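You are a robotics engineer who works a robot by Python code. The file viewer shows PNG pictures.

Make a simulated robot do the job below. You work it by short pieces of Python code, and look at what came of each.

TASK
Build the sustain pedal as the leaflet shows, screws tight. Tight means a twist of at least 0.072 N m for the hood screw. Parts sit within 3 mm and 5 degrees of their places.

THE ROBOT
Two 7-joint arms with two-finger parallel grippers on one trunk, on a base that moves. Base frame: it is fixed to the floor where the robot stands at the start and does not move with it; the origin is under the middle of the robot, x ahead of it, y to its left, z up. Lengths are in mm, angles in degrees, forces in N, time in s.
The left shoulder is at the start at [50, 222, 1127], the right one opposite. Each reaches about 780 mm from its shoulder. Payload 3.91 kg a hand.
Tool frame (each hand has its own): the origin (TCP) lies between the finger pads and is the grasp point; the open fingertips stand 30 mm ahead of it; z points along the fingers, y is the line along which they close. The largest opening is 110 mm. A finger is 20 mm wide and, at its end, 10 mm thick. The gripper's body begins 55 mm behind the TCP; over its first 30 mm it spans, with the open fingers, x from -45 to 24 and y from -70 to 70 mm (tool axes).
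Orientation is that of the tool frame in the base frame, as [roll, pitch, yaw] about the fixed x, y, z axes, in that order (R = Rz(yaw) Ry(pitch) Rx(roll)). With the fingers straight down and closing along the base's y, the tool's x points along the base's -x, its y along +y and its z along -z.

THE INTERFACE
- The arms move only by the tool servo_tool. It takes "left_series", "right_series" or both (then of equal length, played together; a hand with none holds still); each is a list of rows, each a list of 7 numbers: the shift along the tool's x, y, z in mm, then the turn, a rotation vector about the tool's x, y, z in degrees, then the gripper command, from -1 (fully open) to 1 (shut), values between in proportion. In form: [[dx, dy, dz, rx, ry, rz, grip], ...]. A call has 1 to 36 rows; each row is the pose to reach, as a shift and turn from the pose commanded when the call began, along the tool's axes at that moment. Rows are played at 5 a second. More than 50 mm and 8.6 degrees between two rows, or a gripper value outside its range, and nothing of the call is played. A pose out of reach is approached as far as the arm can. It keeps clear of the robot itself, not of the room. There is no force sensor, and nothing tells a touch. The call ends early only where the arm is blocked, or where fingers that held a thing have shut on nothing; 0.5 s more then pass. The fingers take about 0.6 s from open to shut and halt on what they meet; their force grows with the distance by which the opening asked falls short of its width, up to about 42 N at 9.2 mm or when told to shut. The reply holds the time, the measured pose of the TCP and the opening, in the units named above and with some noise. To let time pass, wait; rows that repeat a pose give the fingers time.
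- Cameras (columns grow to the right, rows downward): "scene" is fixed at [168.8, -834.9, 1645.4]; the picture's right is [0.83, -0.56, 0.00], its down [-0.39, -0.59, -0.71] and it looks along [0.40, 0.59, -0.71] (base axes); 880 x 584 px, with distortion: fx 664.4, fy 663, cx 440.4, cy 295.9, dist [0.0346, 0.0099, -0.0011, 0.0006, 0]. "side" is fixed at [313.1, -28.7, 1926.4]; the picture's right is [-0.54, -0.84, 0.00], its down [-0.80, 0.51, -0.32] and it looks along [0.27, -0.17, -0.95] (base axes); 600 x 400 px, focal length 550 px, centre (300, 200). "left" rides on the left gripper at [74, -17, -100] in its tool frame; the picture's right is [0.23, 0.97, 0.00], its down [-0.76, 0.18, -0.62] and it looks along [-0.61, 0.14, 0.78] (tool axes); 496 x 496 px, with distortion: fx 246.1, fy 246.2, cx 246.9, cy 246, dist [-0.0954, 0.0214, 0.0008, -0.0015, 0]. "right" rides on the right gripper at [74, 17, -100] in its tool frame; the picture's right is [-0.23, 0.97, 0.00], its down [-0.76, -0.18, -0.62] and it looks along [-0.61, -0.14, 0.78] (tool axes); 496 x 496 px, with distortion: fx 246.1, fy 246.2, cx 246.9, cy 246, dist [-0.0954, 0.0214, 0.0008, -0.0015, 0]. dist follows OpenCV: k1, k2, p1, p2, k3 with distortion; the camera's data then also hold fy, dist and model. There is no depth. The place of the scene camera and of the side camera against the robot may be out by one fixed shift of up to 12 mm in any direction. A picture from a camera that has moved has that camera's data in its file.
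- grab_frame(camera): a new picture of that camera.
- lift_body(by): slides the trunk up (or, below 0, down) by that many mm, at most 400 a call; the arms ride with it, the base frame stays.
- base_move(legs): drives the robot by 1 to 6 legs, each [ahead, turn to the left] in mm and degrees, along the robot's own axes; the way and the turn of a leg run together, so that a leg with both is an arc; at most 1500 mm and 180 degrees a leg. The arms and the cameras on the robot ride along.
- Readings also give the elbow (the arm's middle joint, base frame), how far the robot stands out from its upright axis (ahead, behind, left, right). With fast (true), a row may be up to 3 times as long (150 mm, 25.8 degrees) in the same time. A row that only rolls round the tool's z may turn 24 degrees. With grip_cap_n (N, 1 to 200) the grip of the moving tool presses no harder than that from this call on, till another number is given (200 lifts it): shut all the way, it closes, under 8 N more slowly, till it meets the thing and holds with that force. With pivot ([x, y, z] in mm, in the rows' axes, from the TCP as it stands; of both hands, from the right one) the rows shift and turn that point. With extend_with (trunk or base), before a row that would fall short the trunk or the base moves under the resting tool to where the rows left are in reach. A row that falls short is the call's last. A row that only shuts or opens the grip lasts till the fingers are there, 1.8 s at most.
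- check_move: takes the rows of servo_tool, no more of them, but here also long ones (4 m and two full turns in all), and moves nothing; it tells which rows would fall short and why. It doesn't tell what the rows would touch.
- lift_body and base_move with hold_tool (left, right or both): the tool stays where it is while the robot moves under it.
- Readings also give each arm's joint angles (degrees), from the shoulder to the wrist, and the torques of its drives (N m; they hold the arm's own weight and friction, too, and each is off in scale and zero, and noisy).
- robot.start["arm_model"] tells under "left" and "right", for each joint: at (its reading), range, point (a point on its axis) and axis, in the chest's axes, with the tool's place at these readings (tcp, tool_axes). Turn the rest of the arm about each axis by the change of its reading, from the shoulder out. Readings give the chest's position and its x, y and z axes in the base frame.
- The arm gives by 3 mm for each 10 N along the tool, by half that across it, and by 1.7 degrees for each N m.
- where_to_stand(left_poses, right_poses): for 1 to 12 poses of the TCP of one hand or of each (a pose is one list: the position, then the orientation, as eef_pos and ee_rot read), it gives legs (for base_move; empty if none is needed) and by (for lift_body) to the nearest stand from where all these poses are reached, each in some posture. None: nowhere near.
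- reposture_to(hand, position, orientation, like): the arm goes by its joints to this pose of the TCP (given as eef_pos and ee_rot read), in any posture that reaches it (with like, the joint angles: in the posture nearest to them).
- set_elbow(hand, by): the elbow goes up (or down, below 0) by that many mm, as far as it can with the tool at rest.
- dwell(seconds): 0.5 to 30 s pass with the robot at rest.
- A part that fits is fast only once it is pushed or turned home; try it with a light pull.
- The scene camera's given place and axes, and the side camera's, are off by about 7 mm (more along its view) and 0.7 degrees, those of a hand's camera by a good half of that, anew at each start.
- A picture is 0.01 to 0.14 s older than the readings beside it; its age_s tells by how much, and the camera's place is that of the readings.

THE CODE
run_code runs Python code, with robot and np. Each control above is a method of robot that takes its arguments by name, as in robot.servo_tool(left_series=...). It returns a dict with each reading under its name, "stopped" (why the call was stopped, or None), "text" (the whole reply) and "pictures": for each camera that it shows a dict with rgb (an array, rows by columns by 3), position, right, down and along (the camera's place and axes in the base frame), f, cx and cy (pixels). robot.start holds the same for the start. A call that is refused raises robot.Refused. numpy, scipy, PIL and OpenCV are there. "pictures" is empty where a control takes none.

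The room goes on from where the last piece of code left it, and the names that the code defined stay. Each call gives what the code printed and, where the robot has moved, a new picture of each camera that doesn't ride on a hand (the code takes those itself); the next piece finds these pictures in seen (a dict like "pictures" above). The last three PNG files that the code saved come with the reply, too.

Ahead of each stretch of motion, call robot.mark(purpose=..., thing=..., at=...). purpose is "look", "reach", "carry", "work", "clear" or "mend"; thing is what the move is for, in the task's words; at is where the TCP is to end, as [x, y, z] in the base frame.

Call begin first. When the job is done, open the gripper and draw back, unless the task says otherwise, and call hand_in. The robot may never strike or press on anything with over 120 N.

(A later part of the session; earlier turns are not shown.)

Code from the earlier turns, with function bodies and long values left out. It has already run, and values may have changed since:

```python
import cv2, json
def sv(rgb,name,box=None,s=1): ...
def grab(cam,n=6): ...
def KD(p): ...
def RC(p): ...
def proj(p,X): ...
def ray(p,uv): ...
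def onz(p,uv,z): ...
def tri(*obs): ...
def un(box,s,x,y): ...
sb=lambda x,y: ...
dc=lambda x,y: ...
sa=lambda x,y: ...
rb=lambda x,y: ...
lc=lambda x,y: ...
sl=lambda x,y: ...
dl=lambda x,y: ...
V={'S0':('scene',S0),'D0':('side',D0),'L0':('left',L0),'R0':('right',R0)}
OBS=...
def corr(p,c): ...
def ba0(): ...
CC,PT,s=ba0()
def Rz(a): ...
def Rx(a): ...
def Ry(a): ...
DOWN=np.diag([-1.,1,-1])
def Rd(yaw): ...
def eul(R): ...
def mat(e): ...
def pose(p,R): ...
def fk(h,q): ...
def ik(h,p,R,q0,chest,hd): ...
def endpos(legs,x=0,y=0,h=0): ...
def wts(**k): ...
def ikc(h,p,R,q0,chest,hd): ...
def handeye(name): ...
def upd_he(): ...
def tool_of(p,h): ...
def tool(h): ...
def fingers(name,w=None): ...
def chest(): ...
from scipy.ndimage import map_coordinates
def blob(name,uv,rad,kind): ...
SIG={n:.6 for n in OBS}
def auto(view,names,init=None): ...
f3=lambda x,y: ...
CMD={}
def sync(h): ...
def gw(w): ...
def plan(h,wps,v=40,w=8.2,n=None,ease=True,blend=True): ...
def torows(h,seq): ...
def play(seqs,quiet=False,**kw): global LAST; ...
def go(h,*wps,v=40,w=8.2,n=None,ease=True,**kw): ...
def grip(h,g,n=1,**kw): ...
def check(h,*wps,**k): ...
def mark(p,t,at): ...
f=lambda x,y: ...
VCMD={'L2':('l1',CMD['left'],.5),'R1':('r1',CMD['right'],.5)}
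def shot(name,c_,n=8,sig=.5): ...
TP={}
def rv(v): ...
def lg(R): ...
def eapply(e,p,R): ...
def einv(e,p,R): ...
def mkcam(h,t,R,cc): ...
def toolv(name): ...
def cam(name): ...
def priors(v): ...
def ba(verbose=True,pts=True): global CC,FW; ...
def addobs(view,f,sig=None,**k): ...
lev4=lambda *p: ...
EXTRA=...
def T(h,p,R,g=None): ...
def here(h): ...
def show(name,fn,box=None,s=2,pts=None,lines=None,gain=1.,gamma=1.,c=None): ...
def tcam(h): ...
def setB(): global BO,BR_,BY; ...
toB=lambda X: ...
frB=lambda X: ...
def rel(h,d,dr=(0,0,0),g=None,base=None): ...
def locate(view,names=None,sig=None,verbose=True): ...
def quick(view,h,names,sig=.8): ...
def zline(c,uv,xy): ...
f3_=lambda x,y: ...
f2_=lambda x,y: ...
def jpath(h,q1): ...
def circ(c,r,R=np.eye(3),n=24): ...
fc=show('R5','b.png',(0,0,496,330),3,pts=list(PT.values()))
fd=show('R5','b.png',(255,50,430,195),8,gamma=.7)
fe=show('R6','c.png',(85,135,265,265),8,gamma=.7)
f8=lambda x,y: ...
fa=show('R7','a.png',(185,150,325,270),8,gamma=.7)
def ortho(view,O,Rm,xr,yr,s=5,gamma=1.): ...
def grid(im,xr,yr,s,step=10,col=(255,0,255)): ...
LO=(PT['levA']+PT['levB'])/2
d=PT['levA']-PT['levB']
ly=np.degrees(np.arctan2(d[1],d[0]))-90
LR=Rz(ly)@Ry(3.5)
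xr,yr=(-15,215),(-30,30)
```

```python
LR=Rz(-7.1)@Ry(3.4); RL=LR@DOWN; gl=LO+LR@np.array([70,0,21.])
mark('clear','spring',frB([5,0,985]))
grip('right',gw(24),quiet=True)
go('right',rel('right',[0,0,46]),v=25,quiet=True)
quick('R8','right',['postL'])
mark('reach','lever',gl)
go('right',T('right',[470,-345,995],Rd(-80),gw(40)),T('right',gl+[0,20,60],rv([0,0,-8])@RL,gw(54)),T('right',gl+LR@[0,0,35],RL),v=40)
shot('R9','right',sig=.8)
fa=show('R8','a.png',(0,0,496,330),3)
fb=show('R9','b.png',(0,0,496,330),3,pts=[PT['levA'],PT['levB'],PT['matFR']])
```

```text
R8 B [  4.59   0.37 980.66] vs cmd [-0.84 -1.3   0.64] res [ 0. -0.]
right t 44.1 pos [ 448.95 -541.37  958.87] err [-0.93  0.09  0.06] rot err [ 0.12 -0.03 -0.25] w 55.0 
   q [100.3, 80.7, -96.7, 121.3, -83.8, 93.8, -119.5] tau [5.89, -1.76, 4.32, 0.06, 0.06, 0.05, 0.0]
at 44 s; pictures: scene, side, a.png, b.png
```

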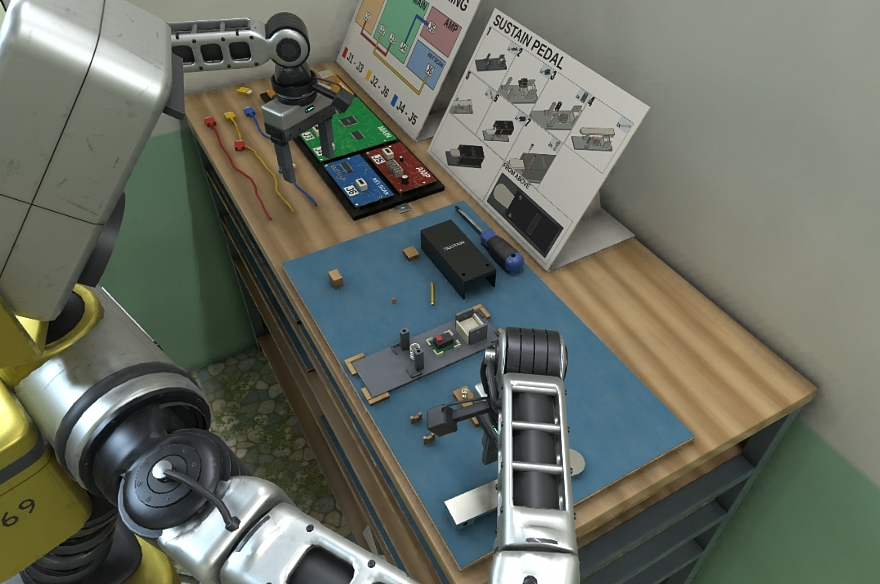

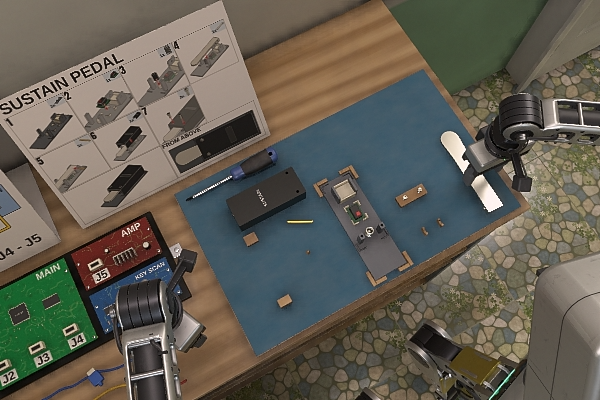

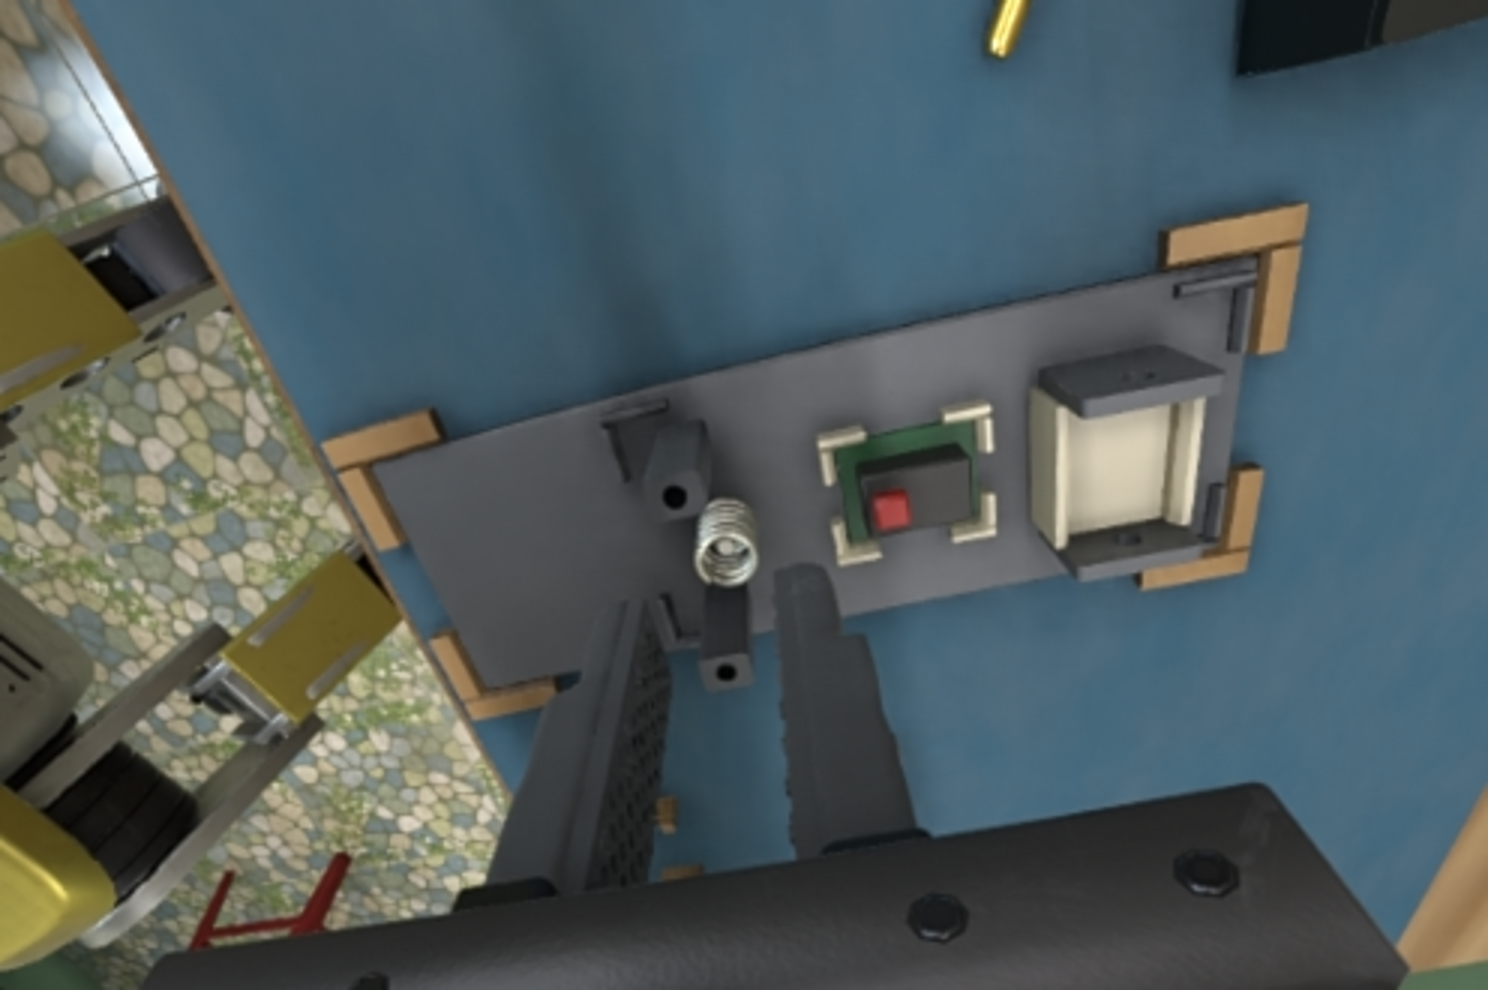

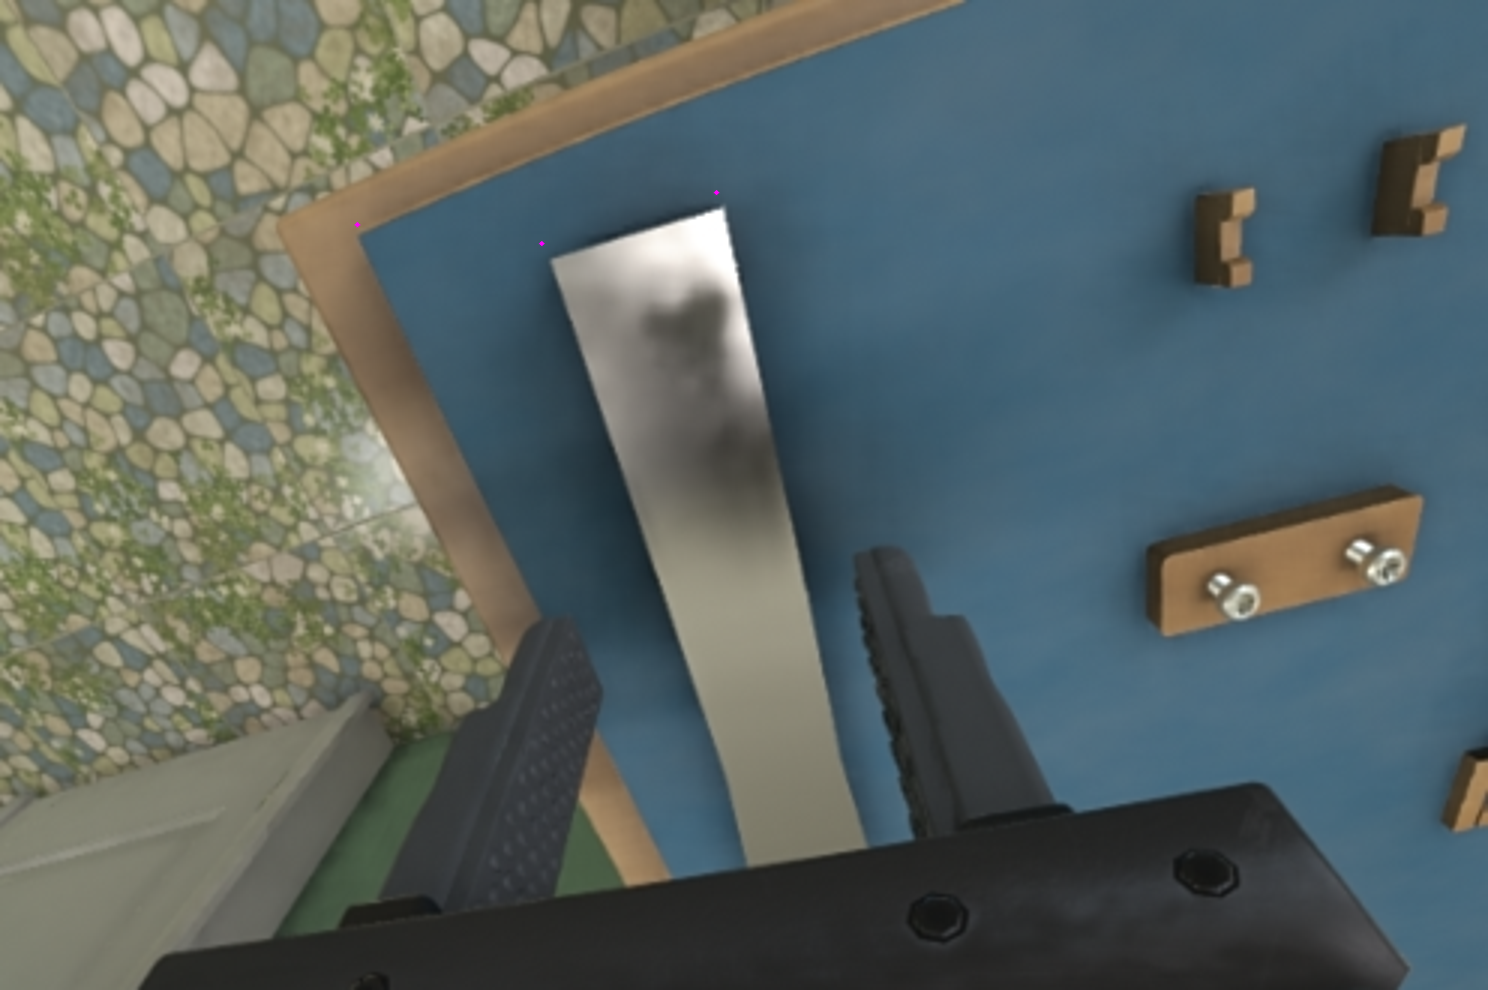

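```python
addobs('R9',fb,levA=(724,207),levB=(550,260),matFR=(357,236),scr1=(1388,567),scr2=(1242,602))
addobs('R8',fa,jigFL=(322,443),jigFR=(473,721),jigBL=(1309,203),jigBR=(1247,572),postR=(726,673),red1=(891,512),pkFL=(817,438),pkBL=(991,406),pkBR=(996,534),pkFR=(840,565))
ba(pts=False); setB(); print(BY,BO)
LO=(PT['levA']+PT['levB'])/2; print(PT['levA'],PT['levB'],PT['matFR'])
xr,yr=(-15,215),(-30,30)
sv(np.vstack([grid(ortho(v,LO,LR,xr,yr,6),xr,yr,6) for v in ('S0','R9','R1')]),'a.png')
print(LR.T@(TP['R9'][0]-LO),lg(TP['R9'][1]@RL.T))
```

```text
L0 [-0.28  0.64 -0.36  0.01 -0.02 -0.  ] [ 0.01  0.12  0.67  0.01  0.01 -0.01]
  out L0 jigFL [-1.09  0.4 ]
L1 [-0.58 -0.14 -0.16 -0.01  0.03 -0.03] [ 0.06  0.81  0.62 -0.04 -0.03 -0.04] [-0.11 -0.72 -0.18  0.04  0.04  0.09]
L2 [-1.82  1.48 -0.1   0.01 -0.03  0.01] [ 0.71  0.91  0.09 -0.02  0.01  0.04] [-1.66 -0.27  0.29  0.03  0.03  0.06]
L3 [-1.23  1.26  1.59 -0.01 -0.01 -0.06] [-0.19  0.86 -0.6   0.02  0.01  0.1 ] [-0.33  0.37 -0.36 -0.03  0.04 -0.11]
  out L3 chLF [ 1.94 -0.4 ]
L5 [ 0.55 -0.65 -0.9   0.05 -0.03  0.07] [ 1.18 -0.32 -1.83 -0.02  0.06 -0.02] [ 0.69  0.44  0.22 -0.19 -0.09 -0.08]
L6 [-0.1   0.77  0.32  0.05 -0.    0.04] [-0.17  0.78 -0.35 -0.04 -0.01 -0.05] [ 0.36  0.07 -2.3  -0.09  0.24 -0.  ]
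L7 [1.37 0.88 0.06 0.05 0.01 0.07] [ 1.46 -0.71 -0.79 -0.06 -0.02 -0.04] [ 0.39  0.08 -0.04 -0.1   0.23 -0.1 ]
L8 [ 0.8   0.33  0.41  0.04 -0.01  0.02] [ 0.25  0.63 -0.26 -0.03  0.01 -0.01] [ 0.78  0.08  0.19 -0.   -0.05 -0.07]
R0 [ 0.45 -0.07 -0.54 -0.   -0.03 -0.02] [-0.05 -0.99  0.44  0.01  0.   -0.04]
R1 [-0.77 -0.47  0.02 -0.01  0.03 -0.  ] [-0.56 -0.37  0.02 -0.01 -0.01  0.02] [-0.03 -0.04  0.02 -0.    0.01  0.  ]
R5 [ 0.13 -1.23  0.78 -0.01 -0.1   0.17] [ 0.31 -0.91  1.29 -0.01  0.09 -0.04] [-1.05 -0.82  0.76  0.04 -0.   -0.04]
R6 [ 0.52 -1.22 -0.14 -0.04 -0.13  0.04] [-1.28 -0.36 -0.86  0.    0.09 -0.  ] [-0.16 -0.31  0.4   0.05 -0.   -0.1 ]
  out R6 chLB [-1.4   0.51]
R7 [ 0.47 -0.38  0.56  0.01 -0.06  0.09] [ 0.46  0.61 -0.42 -0.01  0.08 -0.08] [-0.26  0.55 -1.06 -0.06 -0.11 -0.07]
R8 [-0.42 -0.73  0.04  0.   -0.07  0.06] [-1.   -0.42 -0.32 -0.    0.08 -0.09] [ 0.19  0.56 -0.67 -0.05 -0.01 -0.09]
R9 [-0.17 -0.58 -0.24  0.12  0.01  0.01] [-0.42 -0.2   0.8  -0.1  -0.02 -0.06] [ 1.29  0.22 -0.15 -0.04  0.05  0.36]
left finger res [ 0.95  0.12  0.52  0.15 -0.21  0.14 -0.42  0.15]
right finger res [ 0.07 -0.64 -0.01  0.21 -0.21  0.74  0.03  0.1 ]
rms 0.5826966955514565 [-0.5 -0. ] {'left': array([ 0.12, -0.16, -1.68,  0.01,  0.15,  0.25]), 'right': array([4.36, 0.81, 3.08, 0.08, 0.21, 0.02])} {'l1': array([-0.02, -0.37, -0.96,  0.05,  0.01,  0.12]), 'r1': array([ 0.85,  0.91, -0.42,  0.  , -0.02,  0.  ]), 'r2': array([ 0.1 ,  1.02, -0.05, -0.04,  0.01,  0.1 ])}
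-3.7514309236702132 [ 469.53 -296.01    0.  ]
[ 381.1  -514.69  906.79] [ 377.37 -547.1   906.58] [ 357.67 -584.81  890.61]
[67.34 -1.19 56.51] [ 0.09 -0.07 -0.44]
at 44 s; pictures: a.png
```

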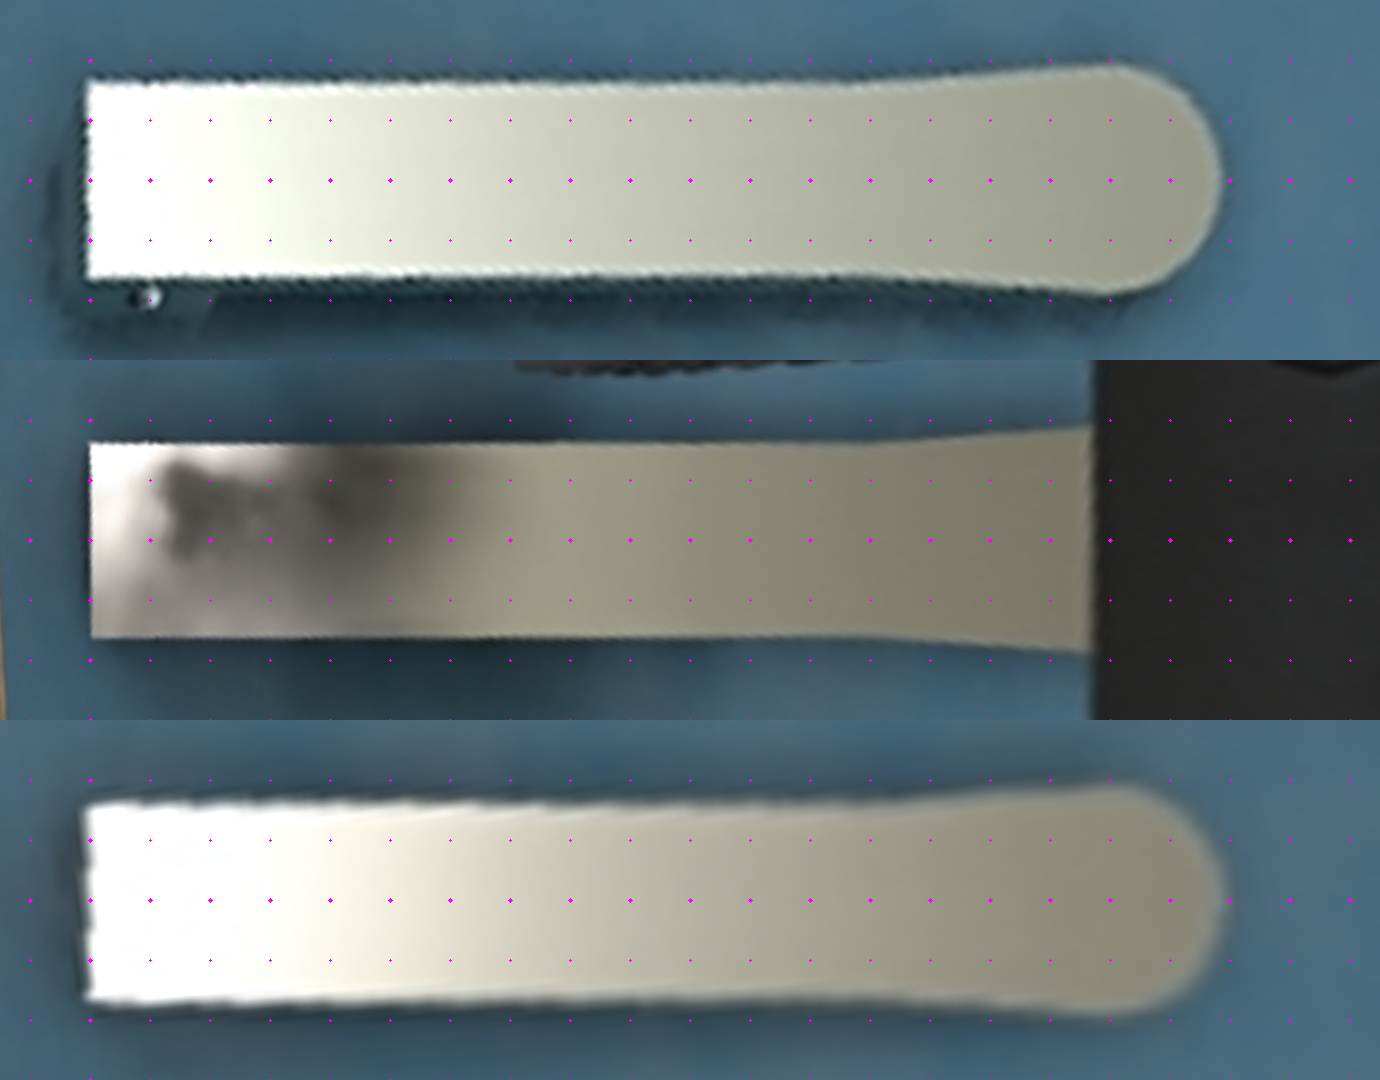

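```python
def via(view,p,R,g=None):
    t,Rt=TP[view]; pc,Rc_=VCMD[view][1]
    return (pc+np.array(p,float)-t,Rc_@Rt.T@R,g)
gl=LO+LR@np.array([70,0,21.5])
go('right',via('R9',gl,RL,gw(44)),v=18)
grip('right',1.,grip_cap_n=200)
shot('R10','right',sig=1)
mark('carry','lever',frB([42,0,946]))
p0=CMD['right'][0]
RP=Rd(BY-180)
wps=[(p0+[0,0,45],RL),T('right',[470,-500,1000],Rd(-45)),T('right',[495,-400,1003],Rd(-120)),T('right',frB([42,0,995]),RP)]
check('right',*wps)
fa=show('R10','a.png',(130,30,380,300),4)
```

```text
right t 45.2 pos [ 450.17 -540.66  923.8 ] err [-0.43 -0.3   0.09] rot err [ 0.29 -0.07 -0.28] w 45.5 
   q [95.7, 80.4, -98.9, 121.2, -88.0, 88.3, -120.1] tau [5.79, -0.19, 4.48, 0.42, 0.13, 0.02, 0.0]
right t 45.7 pos [ 450.37 -540.58  923.8 ] err [-0.23 -0.22  0.1 ] rot err [ 0.28 -0.07 -0.29] w 31.2 
   q [95.7, 80.4, -98.9, 121.2, -88.0, 88.3, -120.0] tau [5.63, -1.14, 4.35, -0.4, 0.17, 0.08, -0.04]
every row is in reach
at 46 s; pictures: scene, side, a.png
```

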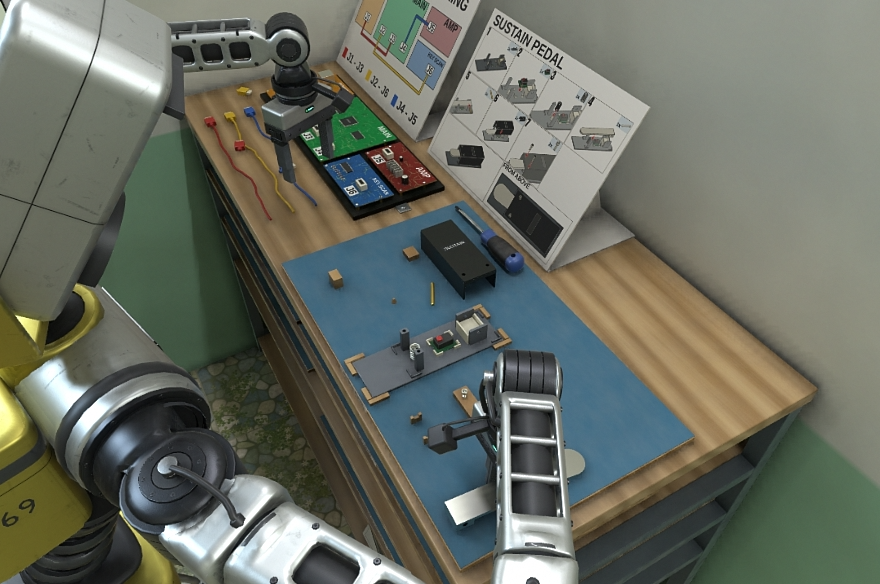

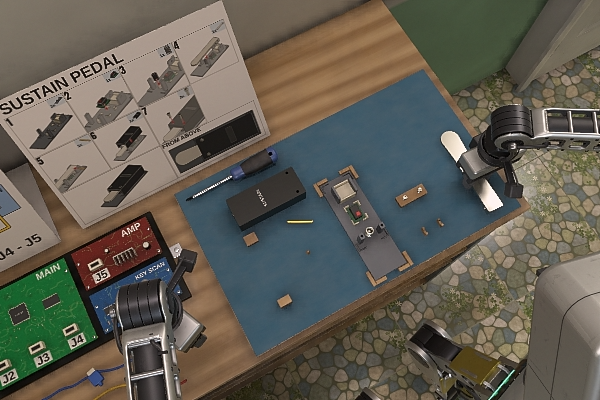

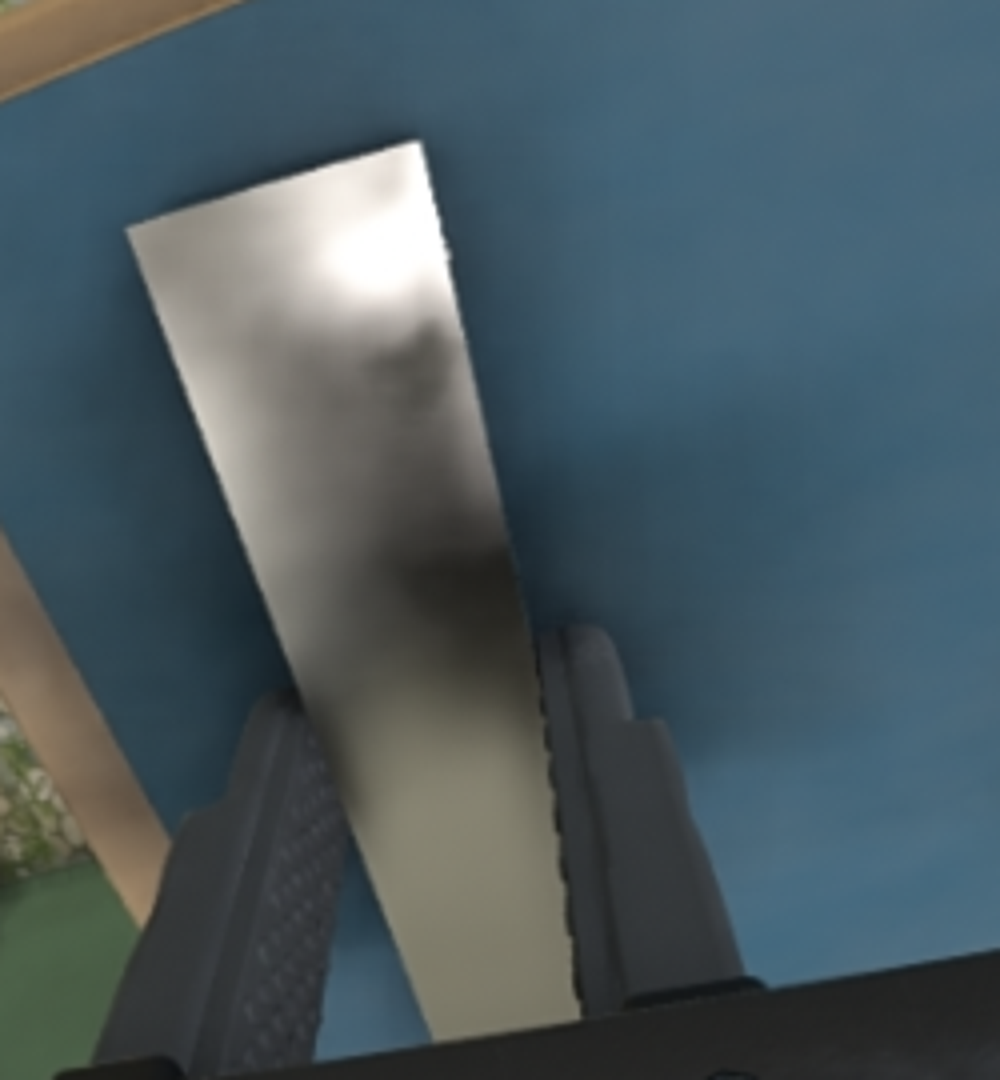

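```python
tc=tcam('right'); print(onz(tc,fa(421,139),21.5),onz(tc,fa(125,229),21.5))
go('right',*wps,v=35)
shot('R11','right',sig=.8)
fb=show('R11','a.png',(0,0,496,330),3,pts=[PT[n] for n in PT if n[:3] in('jig','pos','hoo','chL','chR','scr')])
```

```text
[70.32 15.76 21.5 ] [ 70.   -16.74  21.5 ]
right t 50.9 pos [ 512.06 -301.13  995.21] err [ 0.72 -1.34  0.17] rot err [-0.12 -0.11  0.18] w 31.2 
   q [107.5, 31.5, -102.1, 96.7, -75.6, 85.6, 79.0] tau [11.79, -0.48, 5.16, -2.21, 0.14, 0.02, 0.02]
at 51 s; pictures: scene, side, a.png
```

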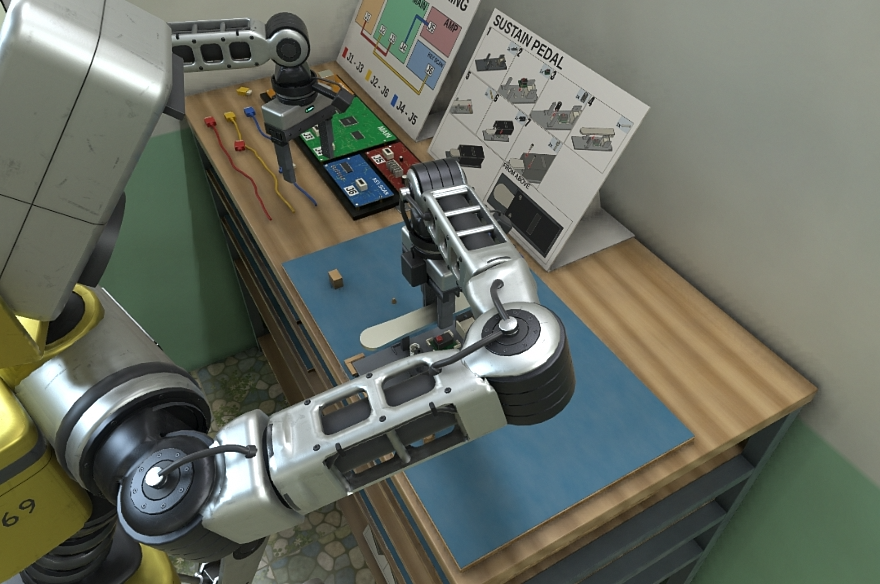

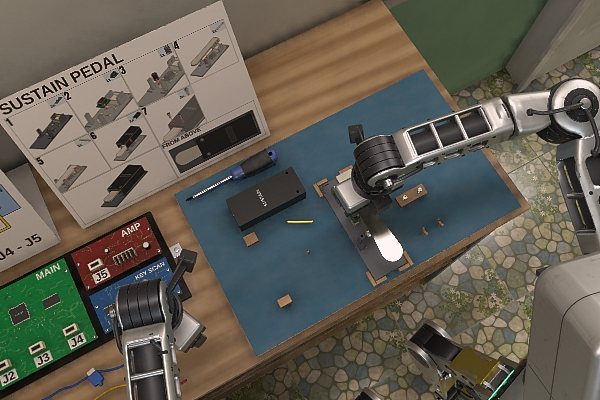

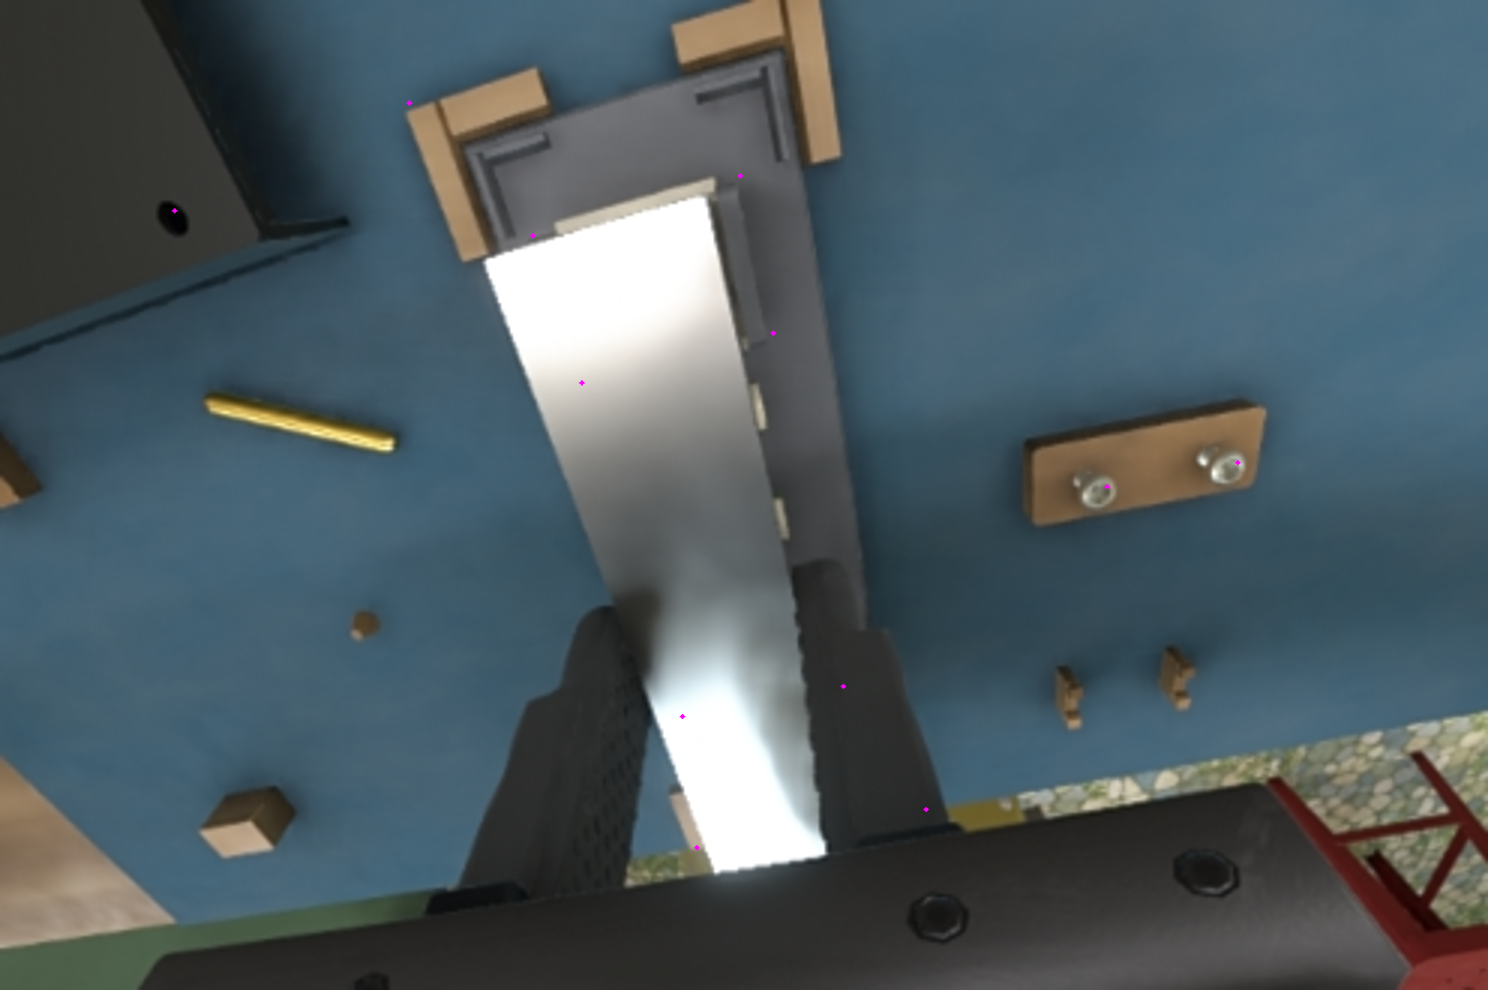

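```python
fa=show('R11','a.png',(120,0,300,130),8,gamma=.8)
f6=lambda x,y: un((265,60),7,x,y); f5=lambda x,y: un((255,50),8,x,y)
addobs('R6',f6,sig=.45,jigBL2=(999,155),jigBL3=(1285,465),jigBR3=(1214,762),jigBR2=(893,1062))
addobs('R5',f5,jigBL2=(957,167),jigBL3=(1263,470),jigBR3=(1222,773),jigBR2=(916,1095))
addobs('L2',f3_,jigBL2=(492,294),jigBL3=(386,46))
addobs('L3',f3_,jigBL2=(413,311))
addobs('R11',fb,hoodh1=(173,218),scr1=(1099,492),scr2=(1228,467),jigBL=(406,112),jigBL2=(464,262),jigBL3=(537,67),jigBR3=(672,25),jigBR2=(841,156))
auto('R11',['hoodh1'])
EXTRA.append((('jigBL','jigBL2','jigBL3','jigBR3','jigBR2'),lev4))
ba(pts=False); setB(); print(BY,BO)
for n in PT: print(n,toB(PT[n]),end='; ')
print(); print(toB(TP['R11'][0]),lg(TP['R11'][1]@Rd(BY-180).T))
def onv(view,uv,vv):
    c=cam(view); d=ray(c,uv)@BR_; o=toB(c['position']); return o+d*(vv-o[1])/d[1]
print('floor rear',onv('R6',f6(958,893),-16.5),onv('R5',f5(955,903),-16.5),'rear lip top',onv('R6',f6(1031,912),-16.5),onv('R6',f6(1008,916),-16.5),'front lip top',onv('R6',f6(685,975),-16.5),onv('R6',f6(706,974),-16.5))
print('floor from L2',[toB(onz(cam('L2'),f2_(*u),908.5)) for u in [(157,272),(245,5),(378,385),(520,45)]])
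```

```text
R11 hoodh1 [-0.2  0. ]; 
L0 [-0.31  0.7  -0.38  0.01 -0.02 -0.  ] [-0.03  0.17  0.65  0.01  0.01 -0.02]
  out L0 jigFL [-1.12  0.41]
L1 [-0.59 -0.14 -0.17 -0.01  0.03 -0.03] [ 0.04  0.8   0.61 -0.04 -0.03 -0.04] [-0.16 -0.72 -0.18  0.04  0.04  0.09]
L2 [-1.73  1.47 -0.13  0.02 -0.02  0.02] [ 0.79  0.91  0.06 -0.02  0.02  0.04] [-1.61 -0.27  0.26  0.03  0.03  0.06]
L3 [-1.15  1.26  1.56 -0.01 -0.01 -0.06] [-0.1   0.85 -0.63  0.02  0.01  0.1 ] [-0.28  0.38 -0.4  -0.03  0.04 -0.11]
  out L3 chLF [ 1.92 -0.43]
L5 [ 0.58 -0.68 -0.83  0.04 -0.03  0.07] [ 1.22 -0.35 -1.75 -0.02  0.06 -0.03] [ 0.69  0.42  0.3  -0.2  -0.09 -0.08]
L6 [-0.04  0.76  0.3   0.05 -0.    0.04] [-0.11  0.77 -0.37 -0.04 -0.01 -0.05] [ 0.39  0.07 -2.32 -0.09  0.24 -0.  ]
L7 [1.43 0.87 0.04 0.05 0.01 0.07] [ 1.52 -0.72 -0.81 -0.06 -0.02 -0.04] [ 0.42  0.08 -0.06 -0.1   0.23 -0.1 ]
L8 [ 0.85  0.32  0.41  0.04 -0.01  0.02] [ 0.3   0.63 -0.26 -0.03  0.01 -0.01] [ 0.79  0.08  0.19 -0.   -0.05 -0.07]
R0 [ 0.41 -0.05 -0.53 -0.   -0.03 -0.01] [-0.09 -0.97  0.45  0.01  0.   -0.04]
R1 [-0.82 -0.49  0.01 -0.01  0.03 -0.  ] [-0.61 -0.39  0.02 -0.01 -0.01  0.02] [-0.04 -0.04  0.02 -0.    0.01  0.  ]
R11 [-0.14 -0.94  0.18 -0.07 -0.02 -0.02] [-0.59  0.19 -0.03  0.11 -0.    0.05] [-0.64  1.15 -0.02  0.01  0.09 -0.08]
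R5 [ 0.21 -1.15  0.76 -0.01 -0.1   0.16] [ 0.39 -0.84  1.27 -0.01  0.09 -0.05] [-0.86 -1.05  0.74  0.04 -0.02 -0.03]
R6 [ 0.6  -1.13 -0.13 -0.04 -0.14  0.04] [-1.19 -0.27 -0.85  0.    0.08 -0.01] [ 0.04 -0.51  0.41  0.05 -0.03 -0.08]
  out R6 chLB [-1.38  0.48]
R7 [ 0.54 -0.29  0.52  0.01 -0.05  0.09] [ 0.53  0.69 -0.46 -0.01  0.08 -0.08] [-0.07  0.33 -1.1  -0.06 -0.12 -0.05]
R8 [-0.33 -0.63  0.05  0.   -0.07  0.06] [-0.91 -0.32 -0.32 -0.    0.08 -0.09] [ 0.39  0.35 -0.66 -0.05 -0.02 -0.06]
R9 [-0.17 -0.53 -0.21  0.12  0.01  0.01] [-0.42 -0.16  0.82 -0.11 -0.02 -0.06] [ 1.51 -0.04 -0.13 -0.04  0.04  0.39]
left finger res [ 0.94  0.13  0.51  0.13 -0.24  0.14 -0.43  0.13]
right finger res [ 0.15 -0.57  0.03  0.24 -0.24  0.87 -0.    0.18]
rms 0.582024126822462 [-0.51 -0.  ] {'left': array([ 0.11, -0.12, -1.68,  0.03,  0.16,  0.25]), 'right': array([4.34, 0.78, 2.99, 0.08, 0.21, 0.02])} {'l1': array([-0.05, -0.36, -0.96,  0.05,  0.01,  0.12]), 'r1': array([ 0.9 ,  0.94, -0.42,  0.01, -0.02,  0.  ]), 'r2': array([ 0.22,  0.74, -0.04, -0.04, -0.  ,  0.13])}
-3.7487208301979535 [ 469.47 -296.01    0.  ]
postL [ -0.    21.89 933.39]; postR [ -0.   -21.89 933.4 ]; peg [  4.94   0.05 912.4 ]; red0 [ 41.77  66.03 908.39]; hoodh1 [135.63  83.57 931.45]; hoodh2 [179.41  83.47 931.45]; scr1 [ 30.03 -97.8  909.66]; scr2 [  30.03 -131.67  909.66]; jigFL [-88.14  43.7  896.34]; jigFR [-87.88 -44.49 896.34]; jigBR [143.89 -44.4  896.36]; jigBL [143.86  44.18 896.36]; matFR [ -92.71 -295.47  890.76]; matBR [ 262.62 -296.66  888.91]; levA [ -73.95 -224.01  906.95]; levB [ -75.55 -256.58  906.75]; pkBR [ 72.18 -16.52 901.25]; pkBL [ 72.33  16.41 901.24]; pkFL [ 31.09  16.69 901.23]; pkFR [ 31.23 -16.48 901.24]; chLF [ 84.96  20.97 924.39]; chLB [113.66  20.92 924.39]; pcb1 [ 57.08  60.33 892.16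]; pcb2 [ 32.47  53.17 892.16]; pcb3 [ 23.16  85.62 892.16]; pcb4 [ 48.12  92.13 892.17]; chRF [ 85.17 -21.1  924.39]; chRB [113.74 -20.79 924.39]; holeLo [101.7   19.43 911.79]; holeRi [ 98.56 -15.58 918.3 ]; red1 [ 44.85   0.6  914.12]; jigBL2 [113.83  44.27 896.36]; jigBL3 [143.73  14.38 896.37]; jigBR3 [143.68 -14.61 896.36]; jigBR2 [114.06 -44.28 896.36]; 
[ 42.91  -1.38 995.03] [-0.01 -0.1   0.1 ]
floor rear [111.2  -16.5  909.23] [110.78 -16.5  910.23] rear lip top [115.26 -16.5  914.92] [113.11 -16.5  914.89] front lip top [ 82.73 -16.5  914.79] [ 84.51 -16.5  915.29]
floor from L2 [array([111.04,  16.74, 908.5 ]), array([111.3 ,  -6.56, 908.5 ]), array([ 87.2 ,  15.37, 908.5 ]), array([ 87.81, -16.06, 908.5 ])]
at 51 s; pictures: a.png
```

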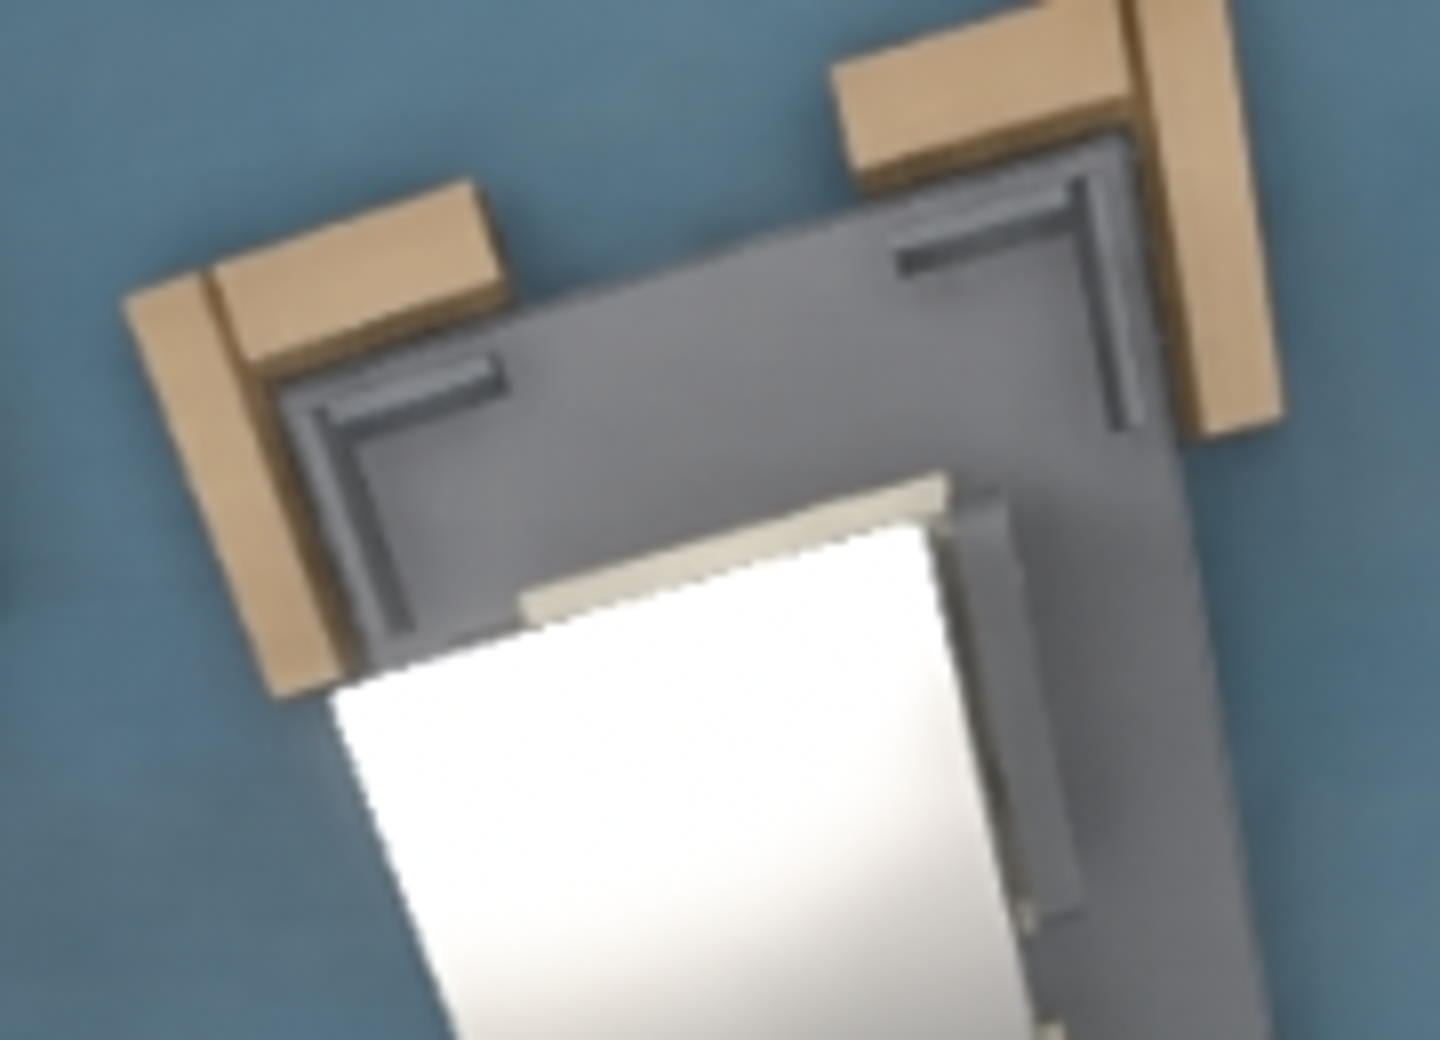

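```python
def edge(view,O,Rm,x,y0,half=2.5,axis=1,wid=2.,c=None):
    c=c or cam(view); g=V[view][1]['rgb'].astype(float); ts=np.arange(-half,half,.05); prof=0
    for dx in np.linspace(-wid,wid,9):
        P=np.c_[x+dx+0*ts,y0+ts,0*ts] if axis==1 else np.c_[y0+ts,x+dx+0*ts,0*ts]
        uv=proj(c,np.array(O,float)+P@Rm.T); prof=prof+np.array([map_coordinates(g[...,k],[uv[:,1],uv[:,0]],order=3) for k in range(3)]).T
    gr=np.linalg.norm(np.gradient(prof,axis=0),axis=1); w=np.clip(gr-.5*gr.max(),0,None)
    return round(float(y0+(w*ts).sum()/w.sum()),2)
tc=tcam('right')
for x in (65,45,25,-25,-45): a,b=[edge('R10',[0,0,21.5],np.eye(3),x,y,c=tc) for y in (16,-16)]; print(x,a,b,(a+b)/2,a-b)
print(edge('R10',[0,0,21.5],np.eye(3),-8,70,axis=0,c=tc))
RP=Rd(BY-180)
go('right',via('R11',frB([41.2,-.3,975]),RP),via('R11',frB([41.2,-.3,966]),RP),v=14)
shot('R12','right',sig=.8)
fb=show('R12','a.png',(0,0,496,330),3,pts=[PT[n] for n in PT if n[:3] in('jig','pos','hoo','chL','chR','scr')])
```

```text
65 15.63 -16.71 -0.54 32.34
45 15.67 -16.69 -0.5100000000000007 32.36
25 15.64 -16.59 -0.47499999999999964 32.230000000000004
-25 14.03 -16.5 -1.2350000000000003 30.53
-45 17.38 -16.38 0.5 33.76
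70.29
right t 52.0 pos [ 510.45 -300.17  964.75] err [ 0.74 -1.57 -1.27] rot err [-0.24 -0.15 -0.23] w 31.2 
   q [105.5, 31.2, -104.9, 98.0, -77.8, 81.7, 80.5] tau [11.29, -0.32, 5.03, -1.22, -0.03, -0.09, 0.0]
at 52 s; pictures: scene, side, a.png
```

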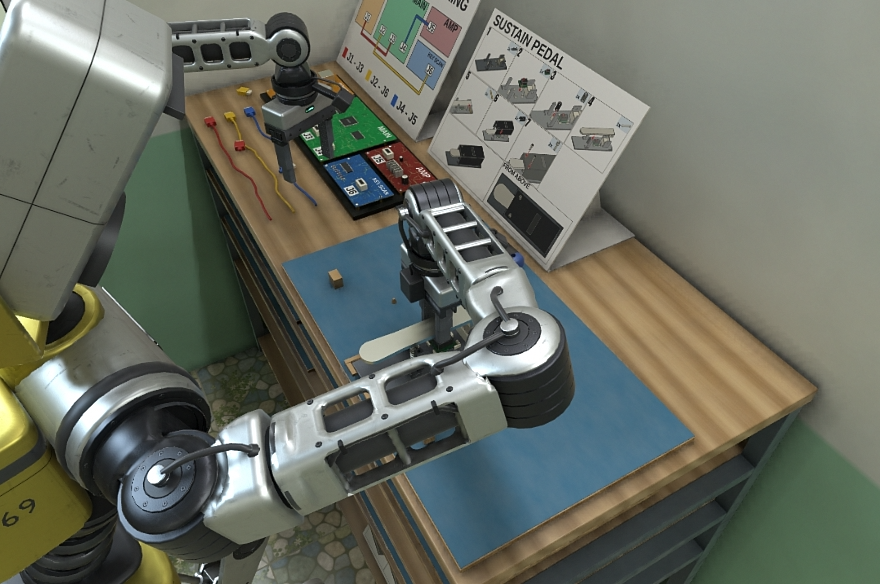

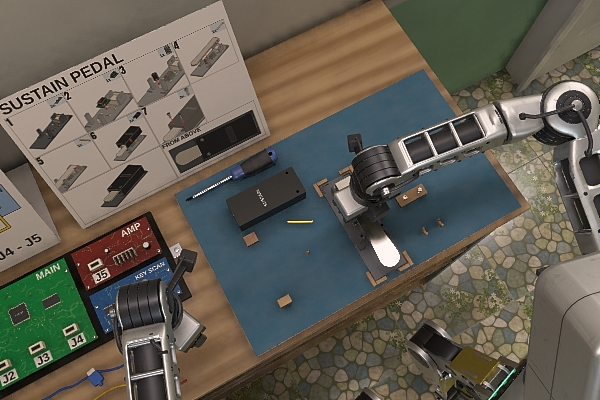

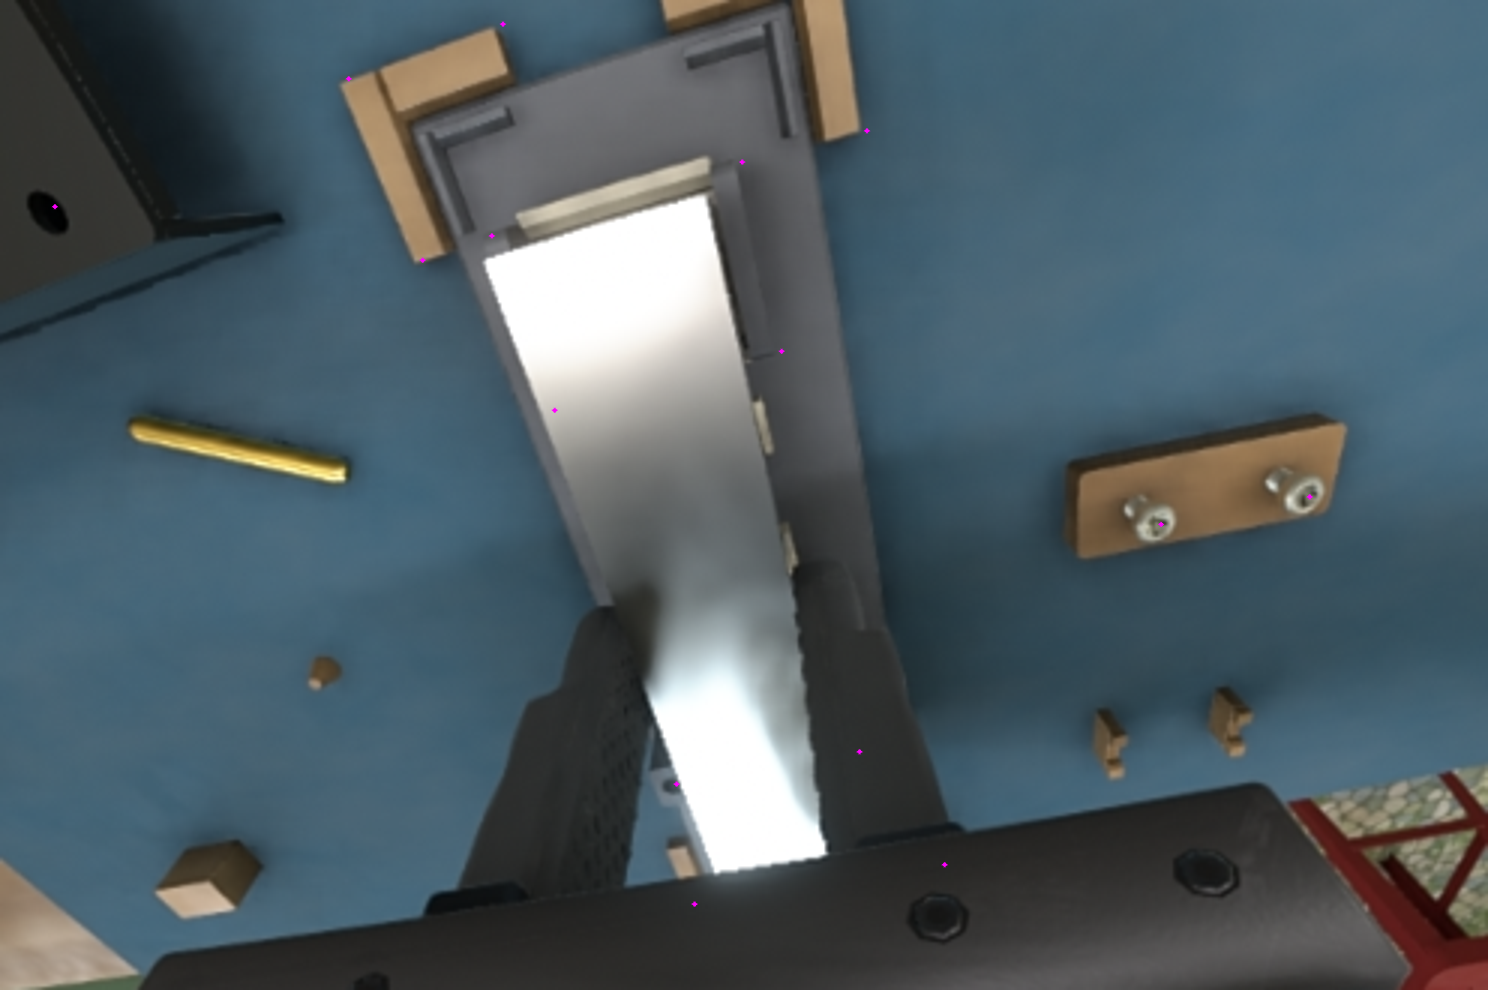

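```python
addobs('R12',fb,hoodh1=(48,212),scr1=(1155,524),scr2=(1304,496),jigBL=(341,85),jigBL2=(417,263),jigBL3=(497,28),jigBR2=(860,132))
t,R=locate('R12'); print(lg(R@RP.T))
for x in (70.1,46,-35,-47): print(x,toB(t+R@[x,15.5,21.5]),toB(t+R@[x,-16.5,21.5]))
print('cheek R top edges',[edge('R12',frB([0,0,924.4]),BR_,u,-16.6,half=1.3) for u in (92,100,108)],'rear lip outer',[edge('R12',frB([0,0,915]),BR_,v,115.3,half=1.3,axis=0) for v in (-10,0,10)])
print('rear lip ends',[edge('R12',frB([0,0,915]),BR_,114.4,v,half=1.5,wid=.4) for v in (-16.5,16.5)])
xr,yr=(-20,150),(-50,50)
sv(grid(ortho('R12',frB([0,0,924.4]),BR_,xr,yr,8,.7),xr,yr,8),'a.png')
```

```text
R12 B [ 40.38   0.05 965.5 ] vs cmd [-0.11 -0.73 -0.48] res [ 0.   0.1  1.  -0.3  1.  -0.5  0.2 -0.6 -0.1  0.2 -0.7 -0.1 -0.1 -0.3]
[-0.12 -0.09 -0.39]
70.1 [110.41 -15.97 944.15] [110.62  16.03 944.09]
46 [ 86.31 -15.8  944.11] [ 86.53  16.2  944.05]
-35 [  5.31 -15.25 943.97] [  5.53  16.75 943.91]
-47 [ -6.69 -15.17 943.95] [ -6.47  16.83 943.89]
cheek R top edges [-15.44, -15.46, -15.47] rear lip outer [115.92, 115.92, 115.91]
rear lip ends [-16.62, 16.93]
at 52 s; pictures: a.png
```

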